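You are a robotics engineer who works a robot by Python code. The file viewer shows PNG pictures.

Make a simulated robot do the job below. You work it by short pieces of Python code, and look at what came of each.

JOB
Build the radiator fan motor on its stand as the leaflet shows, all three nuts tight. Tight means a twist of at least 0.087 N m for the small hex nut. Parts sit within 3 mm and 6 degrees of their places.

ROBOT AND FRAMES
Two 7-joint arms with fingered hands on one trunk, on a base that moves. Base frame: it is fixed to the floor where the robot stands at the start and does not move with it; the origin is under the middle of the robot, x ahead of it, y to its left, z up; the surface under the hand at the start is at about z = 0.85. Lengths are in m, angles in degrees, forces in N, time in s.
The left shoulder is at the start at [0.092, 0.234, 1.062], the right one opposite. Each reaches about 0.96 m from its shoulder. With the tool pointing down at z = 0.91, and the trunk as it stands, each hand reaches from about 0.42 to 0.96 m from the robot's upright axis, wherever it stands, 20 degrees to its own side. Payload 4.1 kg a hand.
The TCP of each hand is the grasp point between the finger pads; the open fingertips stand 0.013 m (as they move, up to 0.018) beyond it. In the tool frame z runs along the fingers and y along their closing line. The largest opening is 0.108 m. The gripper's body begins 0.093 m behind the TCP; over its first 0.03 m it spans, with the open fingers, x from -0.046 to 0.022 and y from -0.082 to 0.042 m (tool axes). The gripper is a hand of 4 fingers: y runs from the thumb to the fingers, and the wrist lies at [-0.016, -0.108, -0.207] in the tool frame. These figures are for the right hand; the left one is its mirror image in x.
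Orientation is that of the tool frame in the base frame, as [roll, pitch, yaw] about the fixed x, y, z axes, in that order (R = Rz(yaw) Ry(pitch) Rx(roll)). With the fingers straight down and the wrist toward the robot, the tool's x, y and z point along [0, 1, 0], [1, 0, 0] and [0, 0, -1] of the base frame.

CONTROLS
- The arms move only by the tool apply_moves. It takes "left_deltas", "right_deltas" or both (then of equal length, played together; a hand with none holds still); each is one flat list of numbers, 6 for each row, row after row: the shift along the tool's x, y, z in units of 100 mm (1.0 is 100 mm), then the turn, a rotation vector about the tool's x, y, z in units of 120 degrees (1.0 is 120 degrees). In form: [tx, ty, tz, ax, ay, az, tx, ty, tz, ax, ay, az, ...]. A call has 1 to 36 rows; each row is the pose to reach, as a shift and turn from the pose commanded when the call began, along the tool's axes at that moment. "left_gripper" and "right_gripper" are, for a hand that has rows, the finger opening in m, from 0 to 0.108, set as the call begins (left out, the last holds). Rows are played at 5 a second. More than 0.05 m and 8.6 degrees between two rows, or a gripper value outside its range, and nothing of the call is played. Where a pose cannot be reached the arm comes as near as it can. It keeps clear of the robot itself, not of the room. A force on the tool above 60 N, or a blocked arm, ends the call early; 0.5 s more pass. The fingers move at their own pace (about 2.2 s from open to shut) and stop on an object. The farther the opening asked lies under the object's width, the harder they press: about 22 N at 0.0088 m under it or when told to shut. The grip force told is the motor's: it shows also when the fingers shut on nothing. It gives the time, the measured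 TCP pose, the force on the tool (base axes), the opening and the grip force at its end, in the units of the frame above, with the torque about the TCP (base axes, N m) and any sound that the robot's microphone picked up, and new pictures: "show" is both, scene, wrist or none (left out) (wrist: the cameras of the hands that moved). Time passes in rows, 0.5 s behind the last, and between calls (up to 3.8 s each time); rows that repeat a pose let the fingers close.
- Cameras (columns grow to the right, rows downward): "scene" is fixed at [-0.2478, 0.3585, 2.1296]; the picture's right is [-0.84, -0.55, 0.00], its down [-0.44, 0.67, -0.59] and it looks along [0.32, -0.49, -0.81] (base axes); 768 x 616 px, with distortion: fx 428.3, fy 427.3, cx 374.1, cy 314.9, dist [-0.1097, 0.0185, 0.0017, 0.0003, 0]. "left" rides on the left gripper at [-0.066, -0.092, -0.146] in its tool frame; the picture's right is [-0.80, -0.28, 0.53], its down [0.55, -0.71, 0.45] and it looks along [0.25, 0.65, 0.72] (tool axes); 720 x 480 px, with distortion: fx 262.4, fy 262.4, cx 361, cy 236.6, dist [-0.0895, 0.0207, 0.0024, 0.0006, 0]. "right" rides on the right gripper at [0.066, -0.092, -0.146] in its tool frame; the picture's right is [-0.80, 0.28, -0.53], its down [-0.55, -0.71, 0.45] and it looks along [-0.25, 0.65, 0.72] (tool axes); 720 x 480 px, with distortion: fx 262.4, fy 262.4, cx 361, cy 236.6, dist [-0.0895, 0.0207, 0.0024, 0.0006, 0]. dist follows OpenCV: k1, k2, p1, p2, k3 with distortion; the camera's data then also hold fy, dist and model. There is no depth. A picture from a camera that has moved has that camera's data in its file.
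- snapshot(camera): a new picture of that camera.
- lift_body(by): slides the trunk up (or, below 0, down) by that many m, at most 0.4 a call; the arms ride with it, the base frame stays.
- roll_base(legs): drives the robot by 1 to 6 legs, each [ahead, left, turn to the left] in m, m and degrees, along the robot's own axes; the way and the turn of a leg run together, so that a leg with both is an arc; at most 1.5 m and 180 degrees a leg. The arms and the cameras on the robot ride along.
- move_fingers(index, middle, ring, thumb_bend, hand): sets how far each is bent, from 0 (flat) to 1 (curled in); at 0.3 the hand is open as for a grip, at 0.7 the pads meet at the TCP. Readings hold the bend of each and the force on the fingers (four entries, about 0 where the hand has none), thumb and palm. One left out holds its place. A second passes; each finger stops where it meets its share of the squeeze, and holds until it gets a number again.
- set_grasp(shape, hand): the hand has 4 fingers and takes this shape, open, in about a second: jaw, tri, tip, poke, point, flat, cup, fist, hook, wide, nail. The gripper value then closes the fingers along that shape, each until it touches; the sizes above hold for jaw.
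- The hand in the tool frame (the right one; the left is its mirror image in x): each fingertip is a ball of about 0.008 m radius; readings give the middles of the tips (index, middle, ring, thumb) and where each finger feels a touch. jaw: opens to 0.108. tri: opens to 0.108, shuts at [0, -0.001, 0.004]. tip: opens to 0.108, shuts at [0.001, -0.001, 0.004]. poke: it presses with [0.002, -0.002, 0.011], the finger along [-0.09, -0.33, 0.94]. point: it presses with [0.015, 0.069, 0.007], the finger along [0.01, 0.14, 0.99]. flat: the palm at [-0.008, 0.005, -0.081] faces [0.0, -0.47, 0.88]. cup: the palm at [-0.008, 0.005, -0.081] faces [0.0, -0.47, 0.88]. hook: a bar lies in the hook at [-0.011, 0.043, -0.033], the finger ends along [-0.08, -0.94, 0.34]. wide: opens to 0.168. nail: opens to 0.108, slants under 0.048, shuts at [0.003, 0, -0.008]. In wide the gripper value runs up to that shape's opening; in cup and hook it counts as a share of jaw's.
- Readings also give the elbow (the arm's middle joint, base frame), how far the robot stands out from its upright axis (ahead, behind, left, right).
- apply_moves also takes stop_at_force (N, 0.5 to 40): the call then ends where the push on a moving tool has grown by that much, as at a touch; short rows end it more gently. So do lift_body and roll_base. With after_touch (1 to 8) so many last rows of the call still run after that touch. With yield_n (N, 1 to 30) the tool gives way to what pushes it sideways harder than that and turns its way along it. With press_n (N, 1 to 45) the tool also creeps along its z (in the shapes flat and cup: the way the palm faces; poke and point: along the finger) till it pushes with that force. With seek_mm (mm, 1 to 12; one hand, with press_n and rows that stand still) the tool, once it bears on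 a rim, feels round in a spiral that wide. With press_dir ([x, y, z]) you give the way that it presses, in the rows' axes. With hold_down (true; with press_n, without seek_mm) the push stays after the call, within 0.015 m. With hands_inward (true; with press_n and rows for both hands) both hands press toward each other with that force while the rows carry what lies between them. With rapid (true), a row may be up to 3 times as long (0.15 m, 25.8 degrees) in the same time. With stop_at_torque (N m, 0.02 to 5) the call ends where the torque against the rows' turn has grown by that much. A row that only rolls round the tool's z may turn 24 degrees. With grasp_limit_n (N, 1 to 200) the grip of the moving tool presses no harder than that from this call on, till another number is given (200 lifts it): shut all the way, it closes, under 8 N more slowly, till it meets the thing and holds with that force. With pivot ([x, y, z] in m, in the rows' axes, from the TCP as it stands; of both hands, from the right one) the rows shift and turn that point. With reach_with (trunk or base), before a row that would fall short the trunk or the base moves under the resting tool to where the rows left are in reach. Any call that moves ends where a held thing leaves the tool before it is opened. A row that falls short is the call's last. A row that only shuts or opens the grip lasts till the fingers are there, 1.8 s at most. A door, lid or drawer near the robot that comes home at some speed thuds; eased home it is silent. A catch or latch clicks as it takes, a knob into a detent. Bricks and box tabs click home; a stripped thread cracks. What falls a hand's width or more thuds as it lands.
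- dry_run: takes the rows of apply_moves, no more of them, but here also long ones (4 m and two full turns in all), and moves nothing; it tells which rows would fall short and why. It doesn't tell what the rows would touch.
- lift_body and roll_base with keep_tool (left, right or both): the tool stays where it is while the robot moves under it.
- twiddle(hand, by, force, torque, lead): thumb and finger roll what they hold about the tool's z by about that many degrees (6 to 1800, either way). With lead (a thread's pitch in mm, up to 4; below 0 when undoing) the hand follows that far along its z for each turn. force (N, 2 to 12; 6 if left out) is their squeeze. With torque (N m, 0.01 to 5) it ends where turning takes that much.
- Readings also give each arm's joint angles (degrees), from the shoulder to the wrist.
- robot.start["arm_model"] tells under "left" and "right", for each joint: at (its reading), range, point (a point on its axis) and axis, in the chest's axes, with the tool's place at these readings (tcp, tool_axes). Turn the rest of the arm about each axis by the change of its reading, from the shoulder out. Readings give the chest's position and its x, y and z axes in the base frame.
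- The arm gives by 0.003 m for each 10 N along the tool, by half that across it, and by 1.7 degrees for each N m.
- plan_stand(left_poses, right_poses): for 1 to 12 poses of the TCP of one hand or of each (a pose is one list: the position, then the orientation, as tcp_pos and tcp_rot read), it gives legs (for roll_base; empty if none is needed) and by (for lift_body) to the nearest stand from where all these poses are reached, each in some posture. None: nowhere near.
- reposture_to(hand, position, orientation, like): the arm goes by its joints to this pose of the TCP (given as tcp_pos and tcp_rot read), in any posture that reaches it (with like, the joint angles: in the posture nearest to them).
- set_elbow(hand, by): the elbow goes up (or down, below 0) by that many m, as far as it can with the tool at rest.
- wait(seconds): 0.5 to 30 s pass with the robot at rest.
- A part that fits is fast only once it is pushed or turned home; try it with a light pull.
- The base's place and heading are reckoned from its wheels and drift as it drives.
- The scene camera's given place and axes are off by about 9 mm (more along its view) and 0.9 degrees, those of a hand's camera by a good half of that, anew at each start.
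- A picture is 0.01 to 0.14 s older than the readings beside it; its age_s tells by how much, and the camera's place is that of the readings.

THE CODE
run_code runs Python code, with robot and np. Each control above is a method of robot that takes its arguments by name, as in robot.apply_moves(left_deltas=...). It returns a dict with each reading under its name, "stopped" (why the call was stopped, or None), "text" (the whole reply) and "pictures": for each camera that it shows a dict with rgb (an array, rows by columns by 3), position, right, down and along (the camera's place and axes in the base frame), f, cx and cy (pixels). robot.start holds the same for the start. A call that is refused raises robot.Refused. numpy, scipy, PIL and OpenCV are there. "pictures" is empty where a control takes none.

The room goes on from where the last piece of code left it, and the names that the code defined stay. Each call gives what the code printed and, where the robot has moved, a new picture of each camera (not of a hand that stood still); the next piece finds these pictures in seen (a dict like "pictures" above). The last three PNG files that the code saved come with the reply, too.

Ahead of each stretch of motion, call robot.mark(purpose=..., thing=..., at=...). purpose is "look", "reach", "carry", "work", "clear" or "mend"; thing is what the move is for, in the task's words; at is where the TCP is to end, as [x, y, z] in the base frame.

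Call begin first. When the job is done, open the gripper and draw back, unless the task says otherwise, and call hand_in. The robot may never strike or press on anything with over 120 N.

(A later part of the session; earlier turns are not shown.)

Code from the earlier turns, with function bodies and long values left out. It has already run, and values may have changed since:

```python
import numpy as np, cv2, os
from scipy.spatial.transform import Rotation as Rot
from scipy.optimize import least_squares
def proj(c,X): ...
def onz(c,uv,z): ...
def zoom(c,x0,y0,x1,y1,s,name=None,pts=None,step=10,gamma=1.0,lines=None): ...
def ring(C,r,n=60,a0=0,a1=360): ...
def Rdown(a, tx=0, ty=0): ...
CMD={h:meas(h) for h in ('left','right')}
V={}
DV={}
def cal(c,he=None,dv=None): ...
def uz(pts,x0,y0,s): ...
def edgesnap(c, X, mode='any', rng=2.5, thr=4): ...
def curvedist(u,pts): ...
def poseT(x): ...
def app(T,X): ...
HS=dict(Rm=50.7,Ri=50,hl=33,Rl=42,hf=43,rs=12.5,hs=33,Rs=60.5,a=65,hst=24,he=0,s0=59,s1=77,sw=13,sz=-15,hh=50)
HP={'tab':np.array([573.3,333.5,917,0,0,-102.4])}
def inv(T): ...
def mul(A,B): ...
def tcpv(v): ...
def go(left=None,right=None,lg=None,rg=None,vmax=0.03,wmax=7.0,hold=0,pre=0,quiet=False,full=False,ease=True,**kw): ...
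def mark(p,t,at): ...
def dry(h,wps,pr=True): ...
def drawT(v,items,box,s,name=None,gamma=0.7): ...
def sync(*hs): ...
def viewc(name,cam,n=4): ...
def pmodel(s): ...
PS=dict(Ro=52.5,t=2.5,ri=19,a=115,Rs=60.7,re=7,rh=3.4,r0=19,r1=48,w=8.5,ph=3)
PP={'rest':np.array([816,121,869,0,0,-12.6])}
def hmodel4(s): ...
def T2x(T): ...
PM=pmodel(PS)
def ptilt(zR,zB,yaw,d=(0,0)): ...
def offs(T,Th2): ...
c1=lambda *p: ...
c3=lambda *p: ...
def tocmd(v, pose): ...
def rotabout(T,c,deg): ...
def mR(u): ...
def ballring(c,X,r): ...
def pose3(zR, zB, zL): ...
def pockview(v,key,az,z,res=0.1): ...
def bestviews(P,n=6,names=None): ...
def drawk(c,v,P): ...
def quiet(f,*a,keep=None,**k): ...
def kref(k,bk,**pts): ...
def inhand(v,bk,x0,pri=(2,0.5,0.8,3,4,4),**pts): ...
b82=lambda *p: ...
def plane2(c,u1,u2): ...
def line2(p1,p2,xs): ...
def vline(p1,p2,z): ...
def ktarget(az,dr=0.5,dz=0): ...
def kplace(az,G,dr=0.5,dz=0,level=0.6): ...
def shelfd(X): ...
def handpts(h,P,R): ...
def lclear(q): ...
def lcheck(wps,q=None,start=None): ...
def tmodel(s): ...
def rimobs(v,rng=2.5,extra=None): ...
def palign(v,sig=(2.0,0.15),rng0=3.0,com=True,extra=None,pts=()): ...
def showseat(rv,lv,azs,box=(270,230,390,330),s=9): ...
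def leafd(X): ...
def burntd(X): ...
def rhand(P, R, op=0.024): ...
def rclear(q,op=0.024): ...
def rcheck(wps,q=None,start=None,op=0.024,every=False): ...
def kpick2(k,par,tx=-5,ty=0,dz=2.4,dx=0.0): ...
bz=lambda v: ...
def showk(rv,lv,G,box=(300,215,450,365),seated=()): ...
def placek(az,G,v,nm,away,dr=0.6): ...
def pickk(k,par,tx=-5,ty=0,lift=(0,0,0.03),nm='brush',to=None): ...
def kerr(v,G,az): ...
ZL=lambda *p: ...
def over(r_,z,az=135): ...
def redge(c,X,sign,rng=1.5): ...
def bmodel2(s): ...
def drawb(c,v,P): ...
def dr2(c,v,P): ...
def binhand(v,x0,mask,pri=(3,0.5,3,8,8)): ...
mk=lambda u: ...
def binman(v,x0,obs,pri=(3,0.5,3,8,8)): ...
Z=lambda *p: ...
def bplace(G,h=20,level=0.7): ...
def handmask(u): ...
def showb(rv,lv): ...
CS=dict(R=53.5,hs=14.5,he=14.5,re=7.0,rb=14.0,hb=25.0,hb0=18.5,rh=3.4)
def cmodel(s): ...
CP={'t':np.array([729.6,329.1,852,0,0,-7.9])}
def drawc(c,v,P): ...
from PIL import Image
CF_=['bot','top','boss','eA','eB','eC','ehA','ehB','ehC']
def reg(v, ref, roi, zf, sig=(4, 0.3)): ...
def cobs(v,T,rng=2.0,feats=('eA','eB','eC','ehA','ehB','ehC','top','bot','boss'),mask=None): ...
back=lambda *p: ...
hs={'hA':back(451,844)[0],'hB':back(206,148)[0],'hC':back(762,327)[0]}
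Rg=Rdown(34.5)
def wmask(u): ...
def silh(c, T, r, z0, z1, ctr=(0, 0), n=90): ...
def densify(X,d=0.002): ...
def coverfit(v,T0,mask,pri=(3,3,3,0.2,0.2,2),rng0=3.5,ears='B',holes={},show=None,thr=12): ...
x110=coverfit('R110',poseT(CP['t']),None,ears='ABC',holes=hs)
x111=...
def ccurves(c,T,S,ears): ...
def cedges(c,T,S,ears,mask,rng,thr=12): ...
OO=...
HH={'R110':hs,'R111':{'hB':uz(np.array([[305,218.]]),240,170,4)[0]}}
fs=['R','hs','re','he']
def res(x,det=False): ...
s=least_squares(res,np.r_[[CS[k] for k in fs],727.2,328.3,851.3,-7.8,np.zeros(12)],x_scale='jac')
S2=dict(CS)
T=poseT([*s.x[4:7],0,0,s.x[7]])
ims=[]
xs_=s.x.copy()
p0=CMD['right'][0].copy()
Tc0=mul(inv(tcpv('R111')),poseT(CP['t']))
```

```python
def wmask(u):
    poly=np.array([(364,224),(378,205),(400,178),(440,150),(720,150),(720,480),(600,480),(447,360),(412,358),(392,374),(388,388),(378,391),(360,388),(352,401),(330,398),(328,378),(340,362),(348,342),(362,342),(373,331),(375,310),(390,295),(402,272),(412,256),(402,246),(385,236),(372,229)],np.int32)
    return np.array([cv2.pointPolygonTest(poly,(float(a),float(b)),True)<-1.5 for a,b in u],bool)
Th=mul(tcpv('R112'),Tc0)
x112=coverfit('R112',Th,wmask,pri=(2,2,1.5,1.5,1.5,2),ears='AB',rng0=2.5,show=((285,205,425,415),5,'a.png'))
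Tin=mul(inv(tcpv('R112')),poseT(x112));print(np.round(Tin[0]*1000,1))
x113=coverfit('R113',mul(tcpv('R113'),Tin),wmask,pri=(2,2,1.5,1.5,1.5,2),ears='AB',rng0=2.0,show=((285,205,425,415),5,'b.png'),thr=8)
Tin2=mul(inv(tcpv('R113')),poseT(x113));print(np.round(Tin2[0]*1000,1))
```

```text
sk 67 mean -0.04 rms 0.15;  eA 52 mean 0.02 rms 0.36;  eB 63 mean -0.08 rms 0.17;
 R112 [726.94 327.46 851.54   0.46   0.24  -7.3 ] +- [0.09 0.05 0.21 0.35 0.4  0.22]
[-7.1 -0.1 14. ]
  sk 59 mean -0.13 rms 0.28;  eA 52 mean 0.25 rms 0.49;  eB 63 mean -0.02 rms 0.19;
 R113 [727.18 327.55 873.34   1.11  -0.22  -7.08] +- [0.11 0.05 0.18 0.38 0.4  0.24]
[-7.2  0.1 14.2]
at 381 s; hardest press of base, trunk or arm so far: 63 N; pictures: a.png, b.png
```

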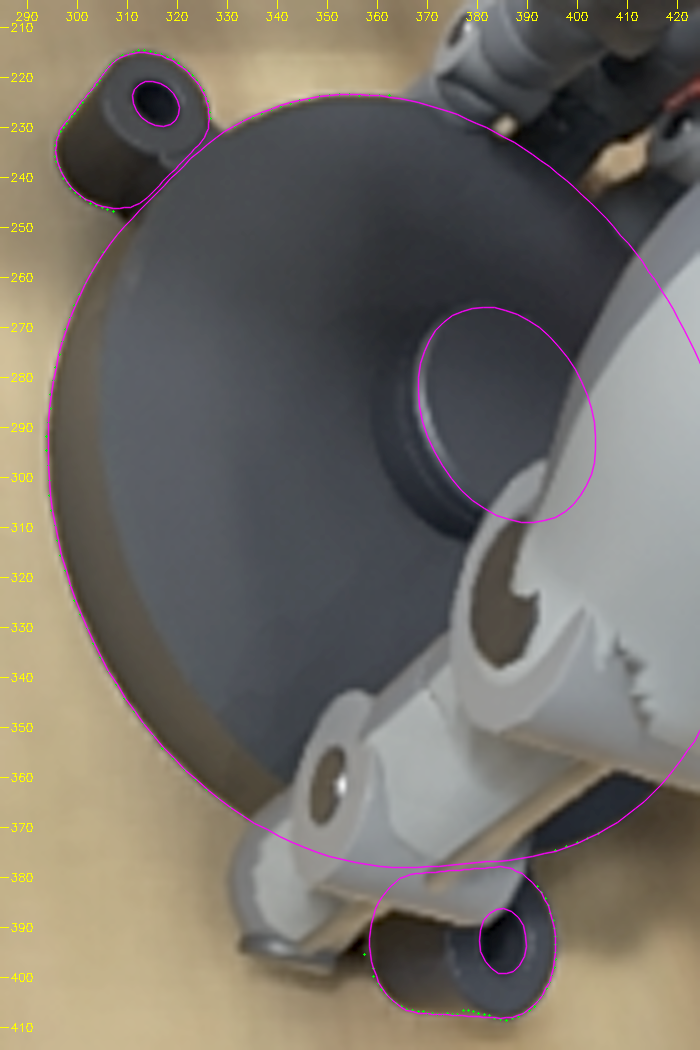

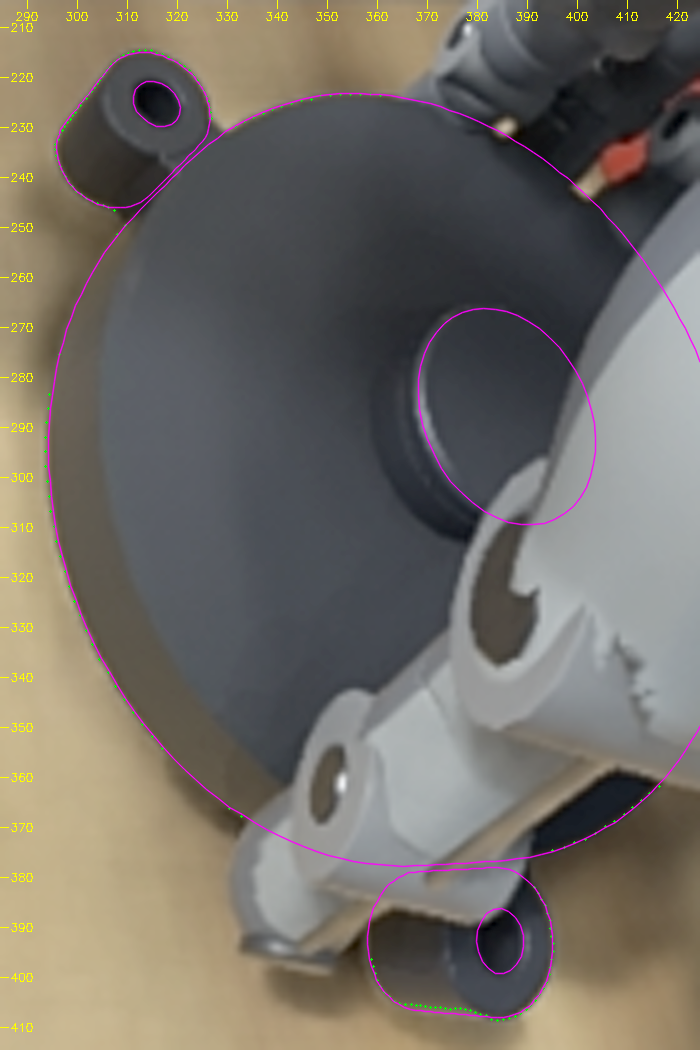

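```python
def covertcp(z,dx=(0,0),dyaw=0):
    return mul(poseT([HP['f'][0]+dx[0],HP['f'][1]+dx[1],z*1000,0,0,HP['f'][5]-180+dyaw]),inv(Tin))
pt,Rt=covertcp(0.9805);print(pt,Rot.from_matrix(Rt).as_euler('xyz',degrees=True))
mark('carry','black cover',covertcp(0.9408)[0])
wps=[((0.716,0.326,0.95),Rg),((0.672,0.28,1.003),Rdown(33.5)),((0.60,0.204,1.003),Rdown(31)),(pt,Rt)]
dry('right',wps)
r=go(right=wps,vmax=0.024,hold=3,full=True)
viewc('R114','right');viewc('L114','left');DV['L114']=DV['L110'].copy()
it=lambda T:[(cmodel,CS,T,['bot','eB','ebB','eA','ebA','ebC','hbA','hbB','hbC']),(pmodel,PS,poseT(PP['in']),['out']),(hmodel4,HS,poseT(HP['f']),['studA','studB','studC'])]
Tw=mul(tcpv('R114'),Tin)
drawT('R114',it(Tw),(245,200,425,425),4,'a.png');drawT('L114',it(Tw),(315,85,425,200),9,'b.png')
```

```text
[0.553  0.1552 0.9944] [-179.9042    0.47    119.495 ]
every row is in reach
t 385.0 stopped: None
  > right joints allow a turn about the tool's z of: [340.0, -30.0]
  > hardest press of base, trunk or arm so far: 63 N
  > stops so far: 1
right [0.554, 0.1559, 0.993] [-179.8, 0.7, 119.2] F [1.0, 0.5, -2.5] T [0.03, -0.02, -0.03] open 0.0999 grip 19.9
   tips [[0.0078, 0.0541, 0.0051], [-0.0098, 0.0578, 0.0038], [-0.0269, 0.0549, 0.0006], [-0.0071, -0.058, 0.0025]] ff [10.0, 7.2, 3.0, 0.0, 18.4, 0.1] bend [0.35, 0.33, 0.35, 0.31] 
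   q [110.0, 44.2, -93.5, 112.0, -107.0, 54.8, -108.2] elbow [0.4525, -0.2146, 1.3353]
   meas-cmd mm [ 1.   0.7 -1.4] deg [-0.25 -0.02 -0.3 ] meanF [-0.21, 0.05, -1.44] touch [[0.0067, 0.049, 0.0026], [-0.0087, 0.052, 0.0041], [-0.0265, 0.05, 0.0002], [-0.0064, -0.0524, 0.0001]]
at 385 s; hardest press of base, trunk or arm so far: 63 N; pictures: scene, right, a.png, b.png
```

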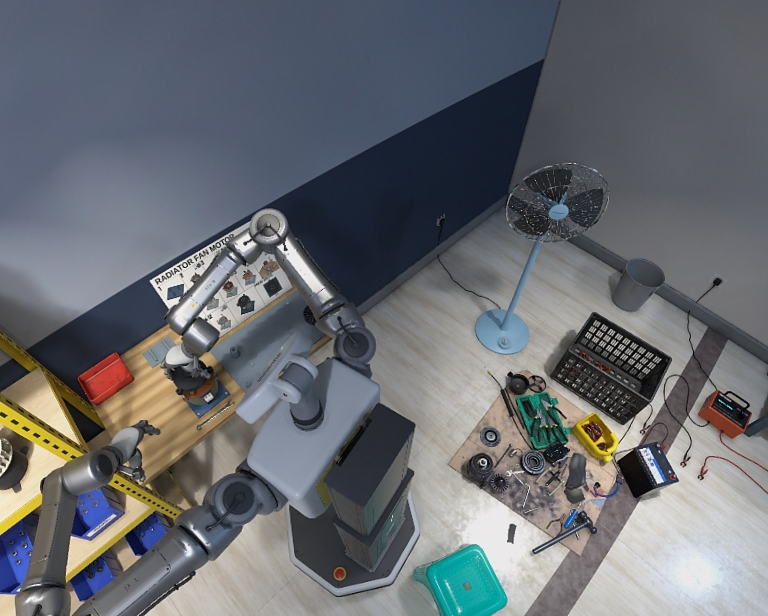

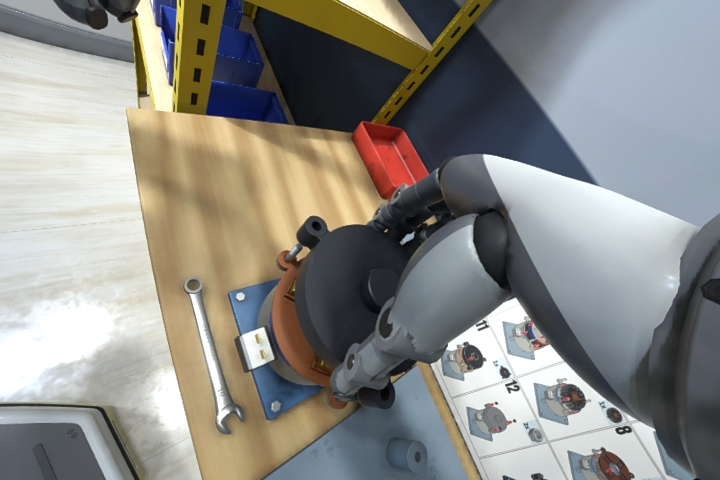

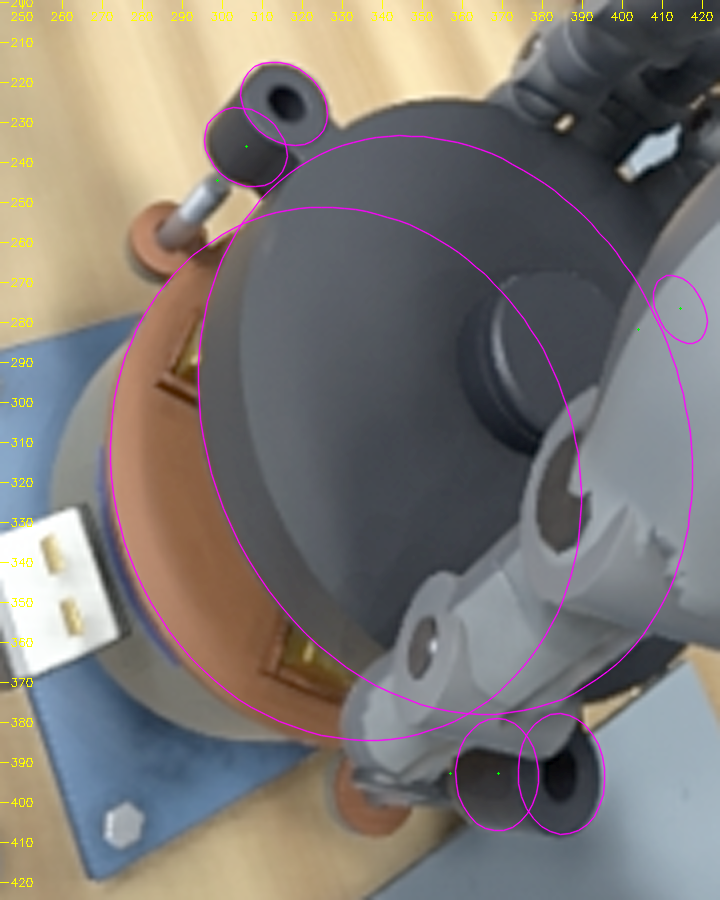

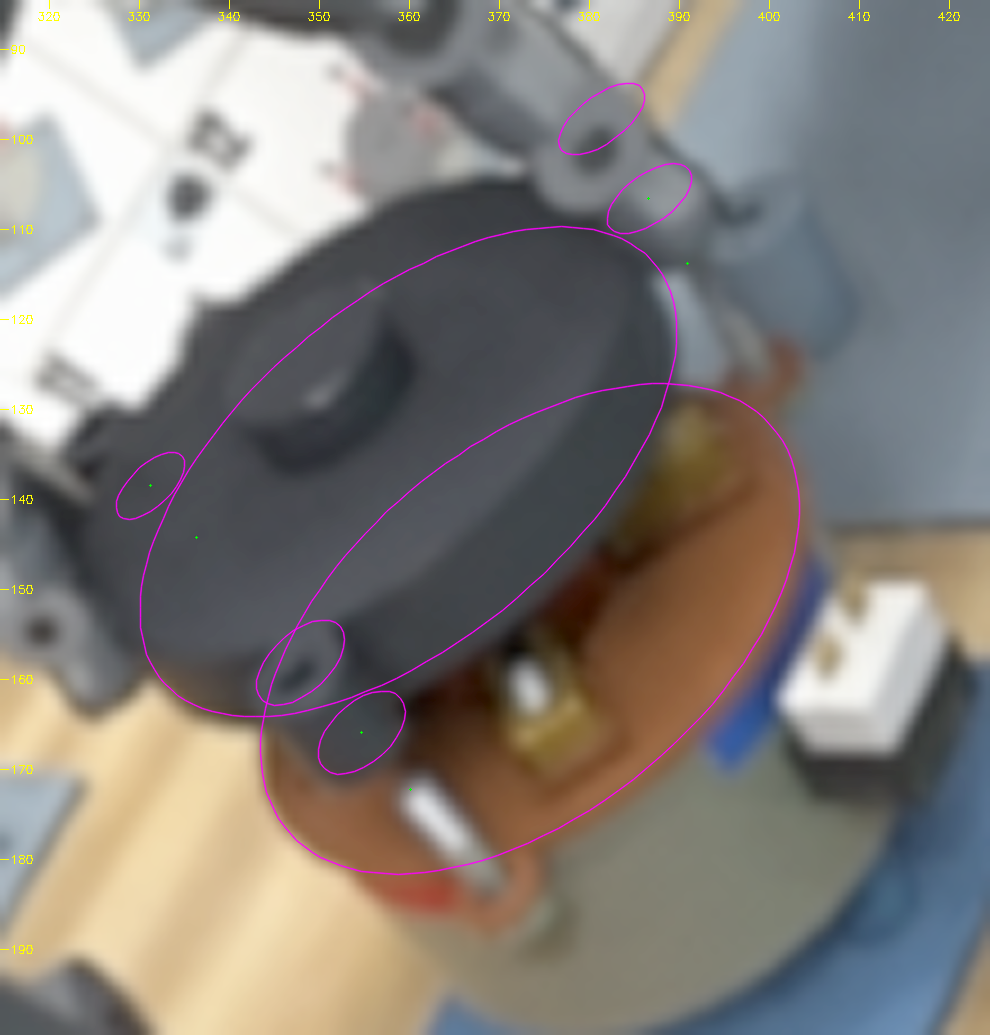

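```python
print(DV['R109'],[ (k,np.round(tcpv(k)[0],4)) for k in ('R108','R109') if k in V])
print(PS,HS)
Image.fromarray(np.hstack([zoom(V['R109'],170,200,440,480,3),zoom(V['R114'],170,200,440,480,3)])).save('a.png')
```

```text
[ 0.2646 -0.2404 -0.0521  0.0574 -0.0485  0.0003] [('R108', array([0.5582, 0.1434, 0.9611])), ('R109', array([0.5607, 0.1476, 1.0048]))]
{'Ro': np.float64(54.69601643387593), 't': np.float64(2.608727183179022), 'ri': np.float64(19.175288002676602), 'a': 115, 'Rs': 60.7, 're': np.float64(7.953481550964844), 'rh': 3.4, 'r0': 19, 'r1': 48, 'w': 8.5, 'ph': 3} {'Rm': np.float64(51.866686332270945), 'Ri': np.float64(49.8946873082713), 'hl': np.float64(29.47278974190062), 'Rl': np.float64(42.10752478654809), 'hf': np.float64(46.03938307246016), 'rs': np.float64(13.547805631013304), 'hs': np.float64(40.66930246040206), 'Rs': np.float64(60.6862771267632), 'a': np.float64(65.01316984615023), 'hst': np.float64(29.488762728357344), 'he': np.float64(1.0731951650243596), 's0': 59, 's1': np.float64(76.50832441609057), 'sw': np.float64(12.296006271383796), 'sz': np.float64(-9.686696803514783), 'hh': np.float64(48.743412777725275), 'Ro': 53, 'hb': np.float64(50.673634421709494)}
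at 385 s; hardest press of base, trunk or arm so far: 63 N; pictures: a.png
```

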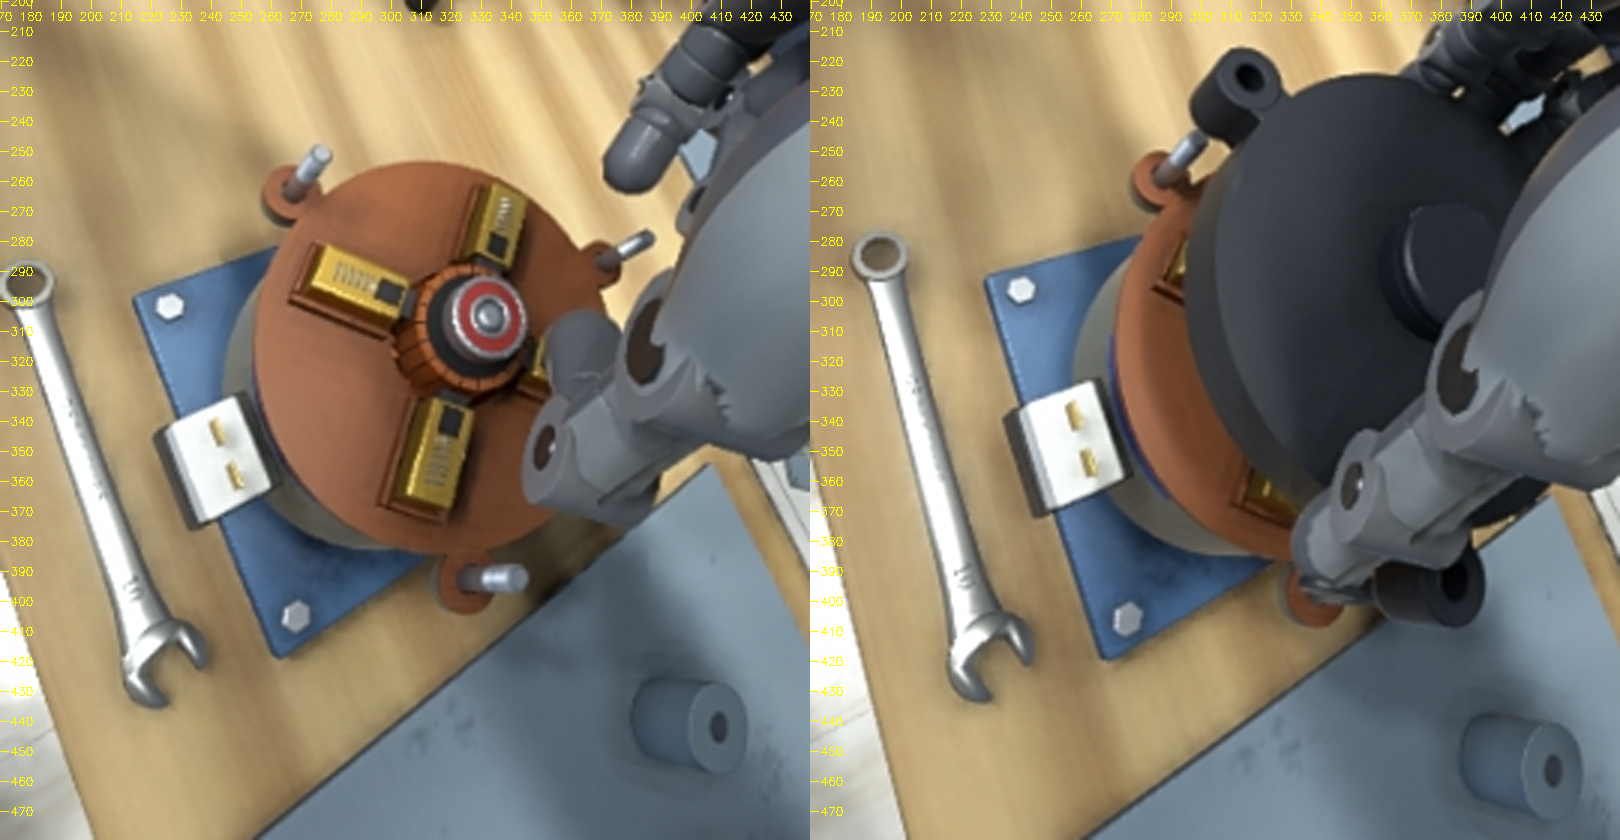

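```python
def patchobs(v,ref,pl):
    c0=cal(ref);c1=cal(v);G=lambda k:cv2.GaussianBlur(V[k]['rgb'].astype(np.float32),(0,0),0.7)
    I0,I1=G(ref),G(v);out=[]
    for (x,y),(hx,hy),z in pl:
        g=np.stack(np.meshgrid(np.arange(x-hx,x+hx+.1,0.5),np.arange(y-hy,y+hy+.1,0.5)),-1);X=onz(c0,g.reshape(-1,2),z);u=proj(c1,X).reshape(g.shape)
        S=lambda I,u:cv2.remap(I,u[...,0].astype(np.float32),u[...,1].astype(np.float32),cv2.INTER_CUBIC)
        nz=lambda a:((a-a.mean((0,1)))/a.std((0,1)).mean()).ravel()
        A=nz(S(I0,g));f=lambda d:nz(S(I1,u+d))-A
        b=min(((np.mean(f(np.array([i,j]))**2),i,j) for i in np.arange(-5,5.1,1) for j in np.arange(-5,5.1,1)));d=np.array(b[1:],float)
        for _ in range(8):
            J=np.c_[(f(d+[.25,0])-f(d-[.25,0]))*2,(f(d+[0,.25])-f(d-[0,.25]))*2];d=d-np.linalg.lstsq(J,f(d),rcond=None)[0]
        H=J.T@J;H/=np.linalg.eigvalsh(H)[-1];Xc=onz(c0,(x,y),z);out.append((Xc,proj(c1,Xc)+d,np.linalg.cholesky(H+1e-4*np.eye(2)).T,np.sqrt(np.mean(f(d)**2)),d))
    return out
def reg2(v,ref,pl,sig=(2.5,0.2)):
    DV.setdefault(v,np.zeros(6));d0=DV[v].copy()
    for it in range(2):
        O=patchobs(v,ref,pl)
        f=lambda x:np.r_[np.concatenate([L@(proj(cal(V[v],None,x),X)-u)/(0.1+0.4*q) for X,u,L,q,d in O]),(x-d0)/np.array([sig[0]]*3+[sig[1]]*3)]
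        s=least_squares(f,DV[v],loss='soft_l1');DV[v]=s.x
    print(v,np.round(s.x,2),'+-',np.round(np.sqrt(np.diag(np.linalg.pinv(s.jac.T@s.jac))),2))
    for X,u,L,q,d in O: print('   ',np.round(X,3),'res',np.round(L@(proj(cal(v),X)-u),2),'q %.2f'%q)
PL109=[((264,266),(9,9),0.9408),((243,350),(14,20),0.934),((226,301),(8,8),0.860),((268,405),(8,8),0.860),((180,294),(10,10),0.854),((222,420),(16,16),0.854),((408,442),(12,17),0.895),((322,399),(10,6),0.9408),((270,298),(6,8),0.942),((268,355),(7,8),0.9405)]
reg2('R114','R109',PL109)
def wmask2(u): return wmask(u)&~((u[:,0]<303)&(u[:,1]>238)&(u[:,1]<252))
x114=coverfit('R114',mul(tcpv('R114'),Tin),wmask2,pri=(0.5,0.5,0.5,0.5,0.5,0.5),ears='AB',rng0=1.5,show=((265,205,425,415),5,'a.png'),thr=10)
print(np.round(T2x(mul(tcpv('R114'),Tin)),2))
```

```text
R114 [ 1.74  1.23 -2.26 -0.26 -0.1  -0.02] +- [0.18 0.18 0.29 0.08 0.08 0.06]
    [0.539 0.207 0.941] res [ 0.1  -0.22] q 0.41
    [0.492 0.163 0.934] res [-0.1   0.01] q 0.14
    [0.521 0.211 0.86 ] res [-0.05  0.06] q 0.09
    [0.497 0.107 0.86 ] res [-0.06 -0.05] q 0.22
    [0.491 0.241 0.854] res [0.05 0.02] q 0.18
    [0.463 0.125 0.854] res [ 0.04 -0.09] q 0.20
    [ 0.57  -0.014  0.895] res [0.07 0.13] q 0.32
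    [0.514 0.099 0.941] res [ 0.07 -0.3 ] q 0.62
    [0.527 0.183 0.942] res [0.02 0.35] q 0.56
    [0.503 0.15  0.94 ] res [0.1  0.39] q 0.31
  sk 62 mean -0.09 rms 0.31;  eA 51 mean 0.20 rms 0.49;  eB 55 mean -0.07 rms 0.19;
 R114 [558.42 149.74 977.7    0.36  -0.43 -12.27] +- [0.1  0.05 0.15 0.28 0.31 0.19]
[558.2  149.98 978.28  -0.26  -0.1  -12.3 ]
at 385 s; hardest press of base, trunk or arm so far: 63 N; pictures: a.png
```

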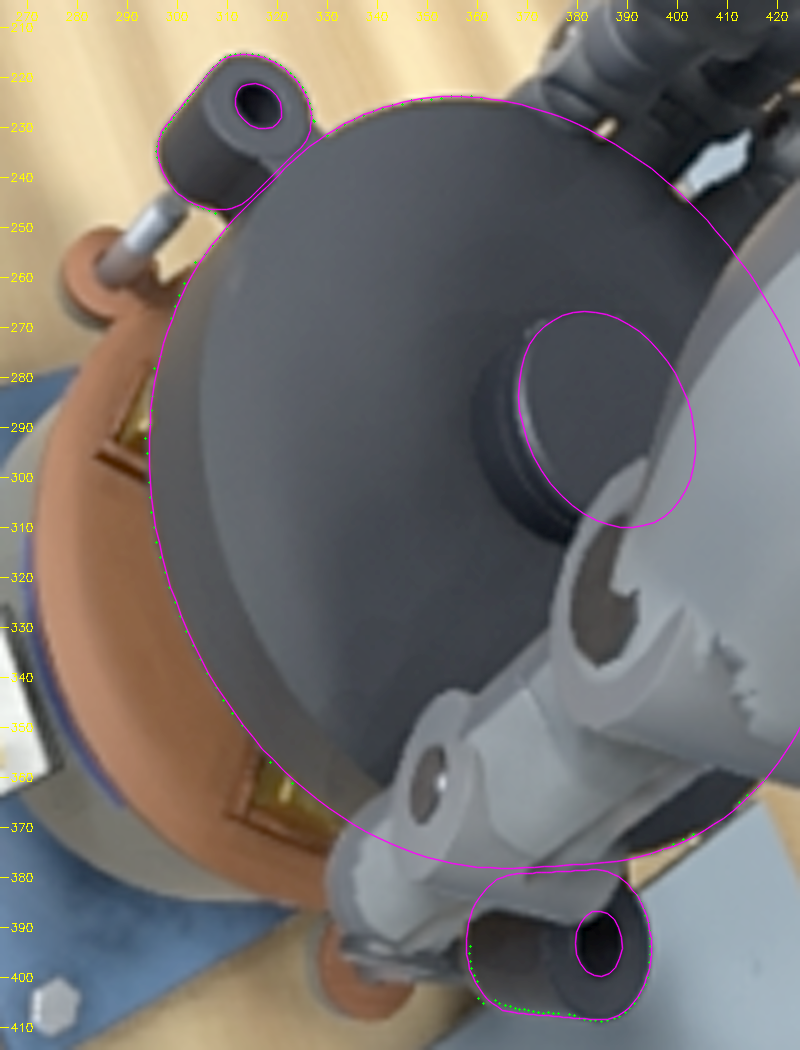

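```python
xc=(x114+T2x(mul(tcpv('R114'),Tin)))/2;Tin=mul(inv(tcpv('R114')),poseT(xc));print(np.round(xc,2),np.round(Tin[0]*1000,2))
reg2('L114','L110',[((410,157),(9,9),0.934),((372,184),(4,5),0.9405),((398,168),(6,6),0.93),((420,232),(8,8),0.854),((448,170),(10,10),0.854),((405,215),(12,8),0.859),((458,128),(8,8),0.862),((270,78),(14,14),1.05)][:7],sig=(0.5,0.05))
c=cal('L114');T=poseT(xc);M=cmodel(CS);Hm=hmodel4(HS);Th4=poseT(HP['f'])
a=zoom(V['L114'],320,95,410,195,9,pts=[proj(c,app(Th4,Hm['stud'+k]/1000)) for k in 'ABC'],lines=[proj(c,X) for X in ccurves(c,T,CS,'ABC').values()]+[proj(c,app(T,M[k]/1000)) for k in ['boss','ehB']],gamma=0.6)
c=cal('R109')
b=zoom(V['R109'],250,240,400,420,5,pts=[proj(c,app(Th4,Hm['stud'+k]/1000)) for k in 'ABC'],lines=[proj(c,ring(app(Th4,Hm['stud'+k]/1000)-[0,0,dz],0.003,20)) for k in 'ABC' for dz in (0.001,0.0257)],gamma=0.8)
Image.fromarray(np.hstack([a,b])).save('a.png')
for k in 'ABC': print(k,np.round(app(Th4,Hm['stud'+k]/1000)*1000,2),np.round(app(T,M['hb'+k]/1000)*1000,2))
```

```text
[558.31 149.86 977.99   0.05  -0.26 -12.29] [-7.28 -0.08 14.28]
L114 [-1.79  2.95  0.94 -0.04 -0.23  0.02] +- [0.3  0.31 0.41 0.05 0.05 0.04]
    [0.489 0.165 0.934] res [-0.03 -0.23] q 0.16
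    [0.538 0.211 0.94 ] res [-0.04 -0.25] q 0.43
    [0.508 0.179 0.93 ] res [0.01 0.08] q 0.12
    [0.491 0.246 0.854] res [0.06 0.1 ] q 0.12
    [0.462 0.131 0.854] res [-0.01  0.22] q 0.33
    [0.521 0.217 0.859] res [-0.01  0.03] q 0.03
    [0.452 0.046 0.862] res [-0.01 -0.24] q 0.25
A [519.67 100.53 966.44] [521.54 101.56 977.78]
B [543.08 208.02 966.44] [544.95 209.07 977.98]
C [615.72 135.91 966.48] [617.62 136.94 978.25]
at 385 s; hardest press of base, trunk or arm so far: 63 N; pictures: a.png
```

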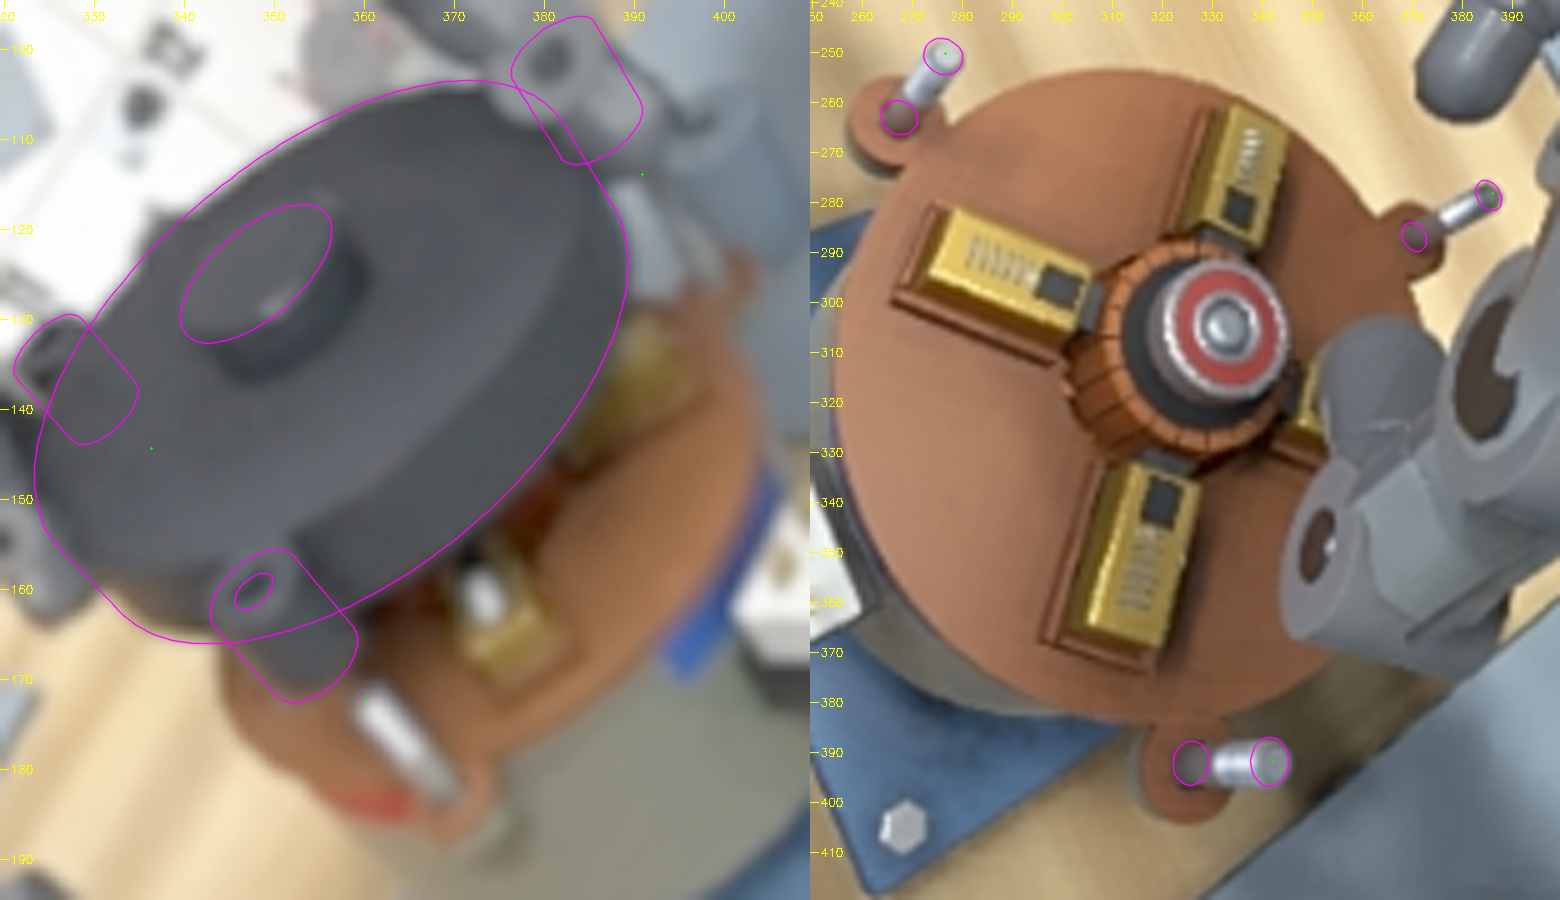

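```python
pc=tocmd('R114',covertcp(0.9690));print(pc[0]-CMD['right'][0])
r=go(right=[pc],vmax=0.004,hold=3,full=True)
viewc('R115','right');viewc('L115','left');DV['L115']=DV['L114'].copy();DV['R115']=DV['R114'].copy()
PLb=[p for i,p in enumerate(PL109) if i not in (7,8)]
reg2('R115','R109',PLb)
x115=coverfit('R115',mul(tcpv('R115'),Tin),wmask2,pri=(0.3,0.3,0.3,0.3,0.3,0.3),ears='AB',rng0=1.5,thr=10)
def cshow(v,vl,x,name='a.png'):
    T=poseT(x);M=cmodel(CS);ims=[]
    for k,box,s in ((vl,(320,100,420,210),8),(v,(260,200,430,420),4)):
        c=cal(k);ims.append(zoom(V[k],*box,s,pts=[proj(c,app(Th4,Hm['stud'+k_]/1000)) for k_ in 'ABC'],lines=[proj(c,X) for X in ccurves(c,T,CS,'ABC').values()]+[proj(c,app(T,M[k_]/1000)) for k_ in ['boss','ehB']]+[proj(c,app(poseT(PP['in']),PM[k_]/1000)) for k_ in ('eL','eR')],gamma=0.6))
    Image.fromarray(np.hstack(ims)).save(name)
    for k in 'ABC': print(k,'hole-stud',np.round((app(T,M['hb'+k]/1000)-app(Th4,Hm['stud'+k]/1000))*1000,2))
print(np.round(T2x(mul(tcpv('R115'),Tin)),2));cshow('R115','L115',x115)
```

```text
[-0.0018 -0.001  -0.009 ]
t 386.7 stopped: None
  > right joints allow a turn about the tool's z of: [340.0, -30.0]
  > hardest press of base, trunk or arm so far: 63 N
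  > stops so far: 1
right [0.5516, 0.1556, 0.9853] [-179.7, 0.2, 119.4] F [0.2, -0.2, -1.0] T [0.01, -0.02, -0.02] open 0.099 grip 19.9
   tips [[0.0083, 0.054, 0.0038], [-0.0098, 0.0578, 0.0038], [-0.0269, 0.0549, 0.0006], [-0.0071, -0.058, 0.0025]] ff [10.3, 7.1, 2.6, 0.1, 18.8, 0.0] bend [0.36, 0.33, 0.35, 0.31] 
   q [109.2, 44.1, -93.6, 112.6, -108.0, 54.5, -107.1] elbow [0.4572, -0.2145, 1.33]
   meas-cmd mm [ 0.4  1.4 -0.1] deg [ 0.18  0.05 -0.1 ] meanF [-0.27, 0.01, -1.75] touch [[0.0076, 0.0494, 0.004], [-0.0093, 0.0526, 0.0044], [-0.0257, 0.0495, 0.0001], [-0.0067, -0.0521, -0.0003]]
R115 [ 0.97  1.91 -1.46  0.08  0.04  0.  ] +- [0.2  0.2  0.33 0.1  0.1  0.06]
    [0.539 0.207 0.941] res [-0.   -0.18] q 0.54
    [0.492 0.163 0.934] res [0.   0.09] q 0.19
    [0.521 0.211 0.86 ] res [-0.06 -0.01] q 0.12
    [0.497 0.107 0.86 ] res [-0.16  0.07] q 0.16
    [0.491 0.241 0.854] res [0.03 0.01] q 0.23
    [0.463 0.125 0.854] res [ 0.07 -0.1 ] q 0.20
    [ 0.57  -0.014  0.895] res [-0.   -0.02] q 0.49
    [0.503 0.15  0.94 ] res [0.45 0.36] q 0.54
  sk 69 mean 0.02 rms 0.29;  eA 47 mean 0.19 rms 0.52;  eB 54 mean -0.14 rms 0.22;
 R115 [555.64 149.57 969.64   1.1    0.14 -12.57] +- [0.08 0.05 0.13 0.21 0.23 0.14]
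[555.63 149.59 969.75   0.34   0.13 -12.27]
A hole-stud [-1.04  0.93  2.37]
B hole-stud [-0.5   0.81  4.38]
C hole-stud [-0.83  0.45  2.76]
at 387 s; hardest press of base, trunk or arm so far: 63 N; pictures: scene, right, a.png
```

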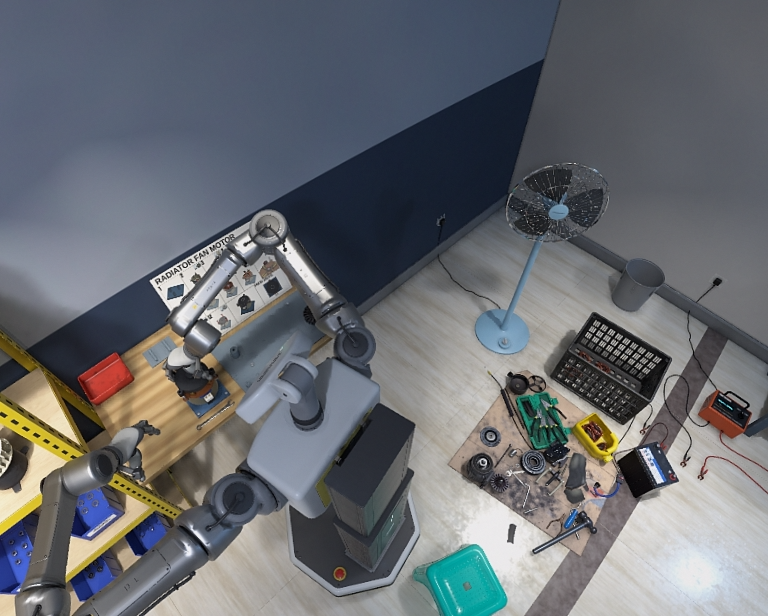

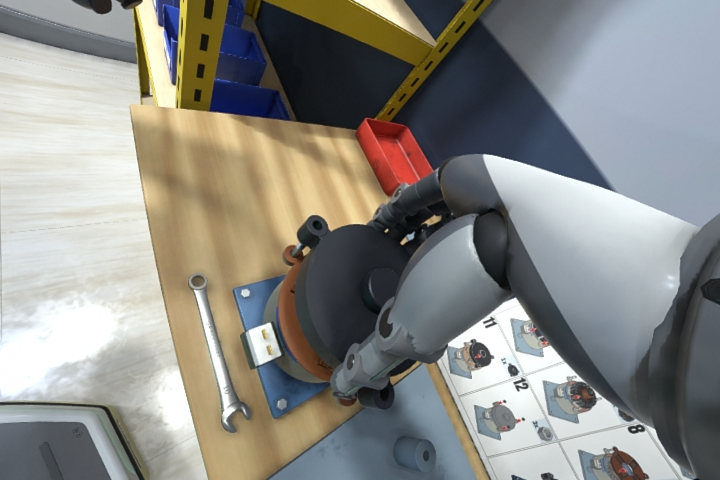

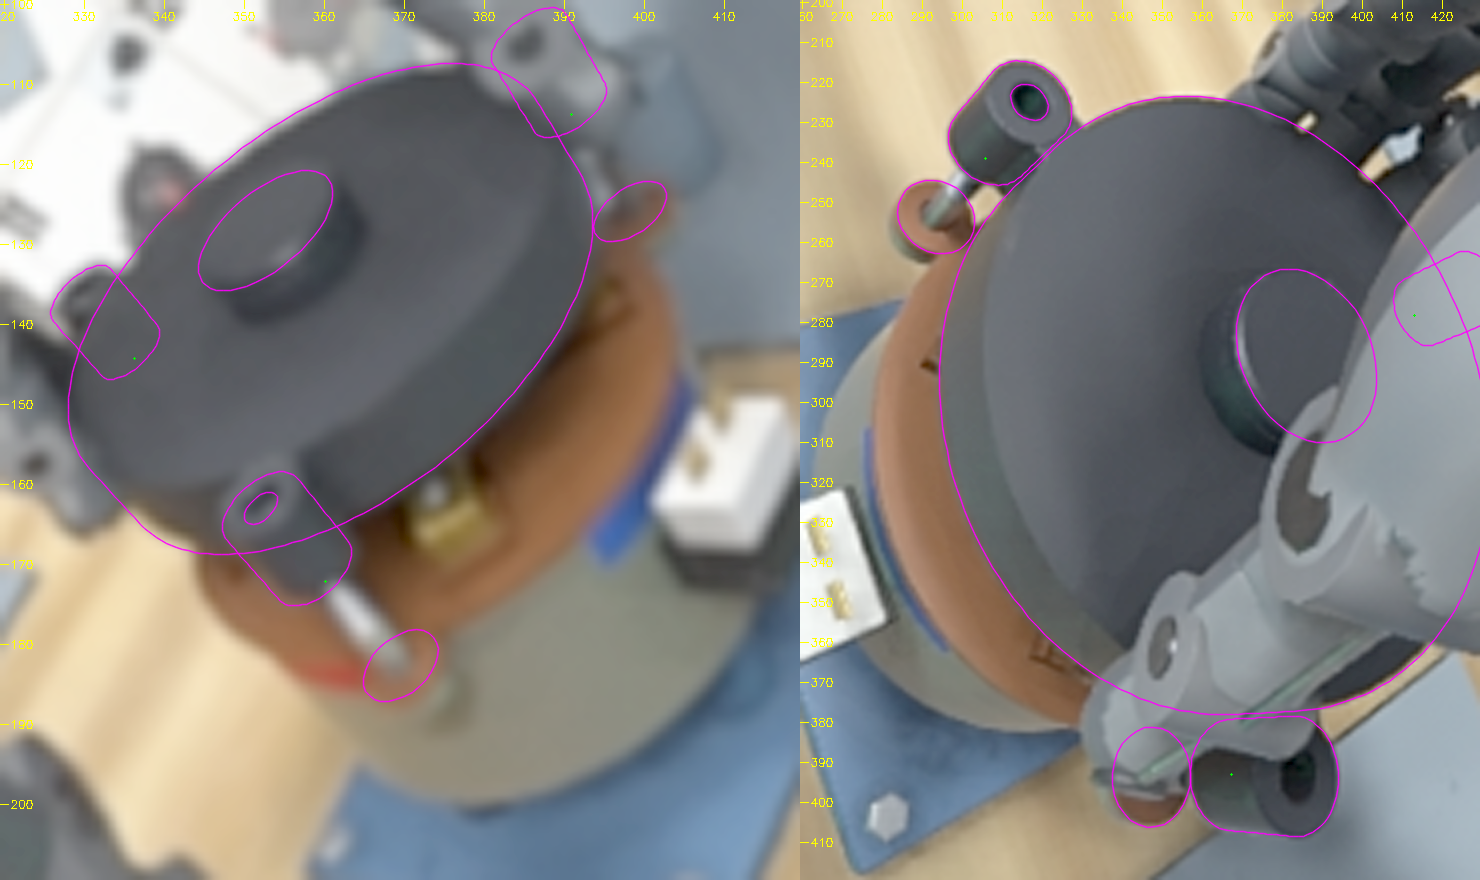

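```python
xm=(x115+T2x(mul(tcpv('R115'),Tin)))/2;Tin=mul(inv(tcpv('R115')),poseT(xm))
DV['tmp']=0.65*DV['R115']+0.35*DV['R114'];V['tmp']=V['R115']
w1=tocmd('tmp',covertcp(0.9682));w2=tocmd('tmp',covertcp(0.9590));print(w1[0]-CMD['right'][0])
r=go(right=[w1,w2],vmax=0.0014,ease=False,hold=2,stop_at_force=4,full=True)
if r['stopped']: sync('right')
viewc('R116','right');viewc('L116','left');DV['L116']=DV['L114'].copy();DV['R116']=DV['R115'].copy()
PLc=[p for i,p in enumerate(PL109) if i not in (7,8,9)]
reg2('R116','R109',PLc)
x116=coverfit('R116',mul(tcpv('R116'),Tin),wmask2,pri=(0.5,0.5,0.5,0.5,0.5,0.5),ears='AB',rng0=1.5,thr=10)
cshow('R116','L116',x116)
```

```text
[ 0.0005 -0.0003 -0.0013]
t 389.2 stopped: None
  > right joints allow a turn about the tool's z of: [340.0, -30.0]
  > hardest press of base, trunk or arm so far: 63 N
  > stops so far: 1
right [0.5521, 0.1533, 0.9744] [-179.5, 1.1, 119.7] F [0.0, 0.9, -2.1] T [0.06, 0.01, 0.0] open 0.0994 grip 20.5
   tips [[0.0087, 0.0548, 0.0047], [-0.0098, 0.0578, 0.0038], [-0.0269, 0.0549, 0.0006], [-0.0071, -0.058, 0.0025]] ff [10.0, 7.1, 2.2, 0.1, 18.2, 0.0] bend [0.36, 0.33, 0.35, 0.31] 
   q [108.5, 43.4, -94.2, 112.6, -109.7, 54.6, -106.7] elbow [0.4537, -0.2163, 1.3265]
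   meas-cmd mm [ 0.4 -0.5 -0.5] deg [-0.09 -0.13  0.06] meanF [0.13, 0.14, -1.36] touch [[0.0077, 0.0488, 0.0022], [-0.0089, 0.0519, 0.0041], [-0.0247, 0.0497, 0.0008], [-0.007, -0.0519, -0.0004]]
R116 [ 1.49  0.96 -1.73 -0.04 -0.15  0.35] +- [0.21 0.19 0.37 0.1  0.11 0.07]
    [0.539 0.207 0.941] res [ 0.48 -0.27] q 0.78
    [0.492 0.163 0.934] res [-0.08  0.07] q 0.24
    [0.521 0.211 0.86 ] res [-0.05  0.02] q 0.13
    [0.497 0.107 0.86 ] res [-0.1   0.06] q 0.23
    [0.491 0.241 0.854] res [0.08 0.06] q 0.29
    [0.463 0.125 0.854] res [ 0.09 -0.15] q 0.27
    [ 0.57  -0.014  0.895] res [ 0.19 -0.13] q 0.57
  sk 65 mean -0.06 rms 0.30;  eA 46 mean 0.23 rms 0.50;  eB 54 mean -0.07 rms 0.19;
 R116 [556.74 148.26 958.7    0.58  -0.05 -11.58] +- [0.09 0.04 0.15 0.28 0.3  0.19]
A hole-stud [ 0.89 -1.01 -8.26]
B hole-stud [-0.42 -0.73 -7.15]
C hole-stud [ 0.48  0.16 -7.86]
at 389 s; hardest press of base, trunk or arm so far: 63 N; pictures: scene, right, a.png
```

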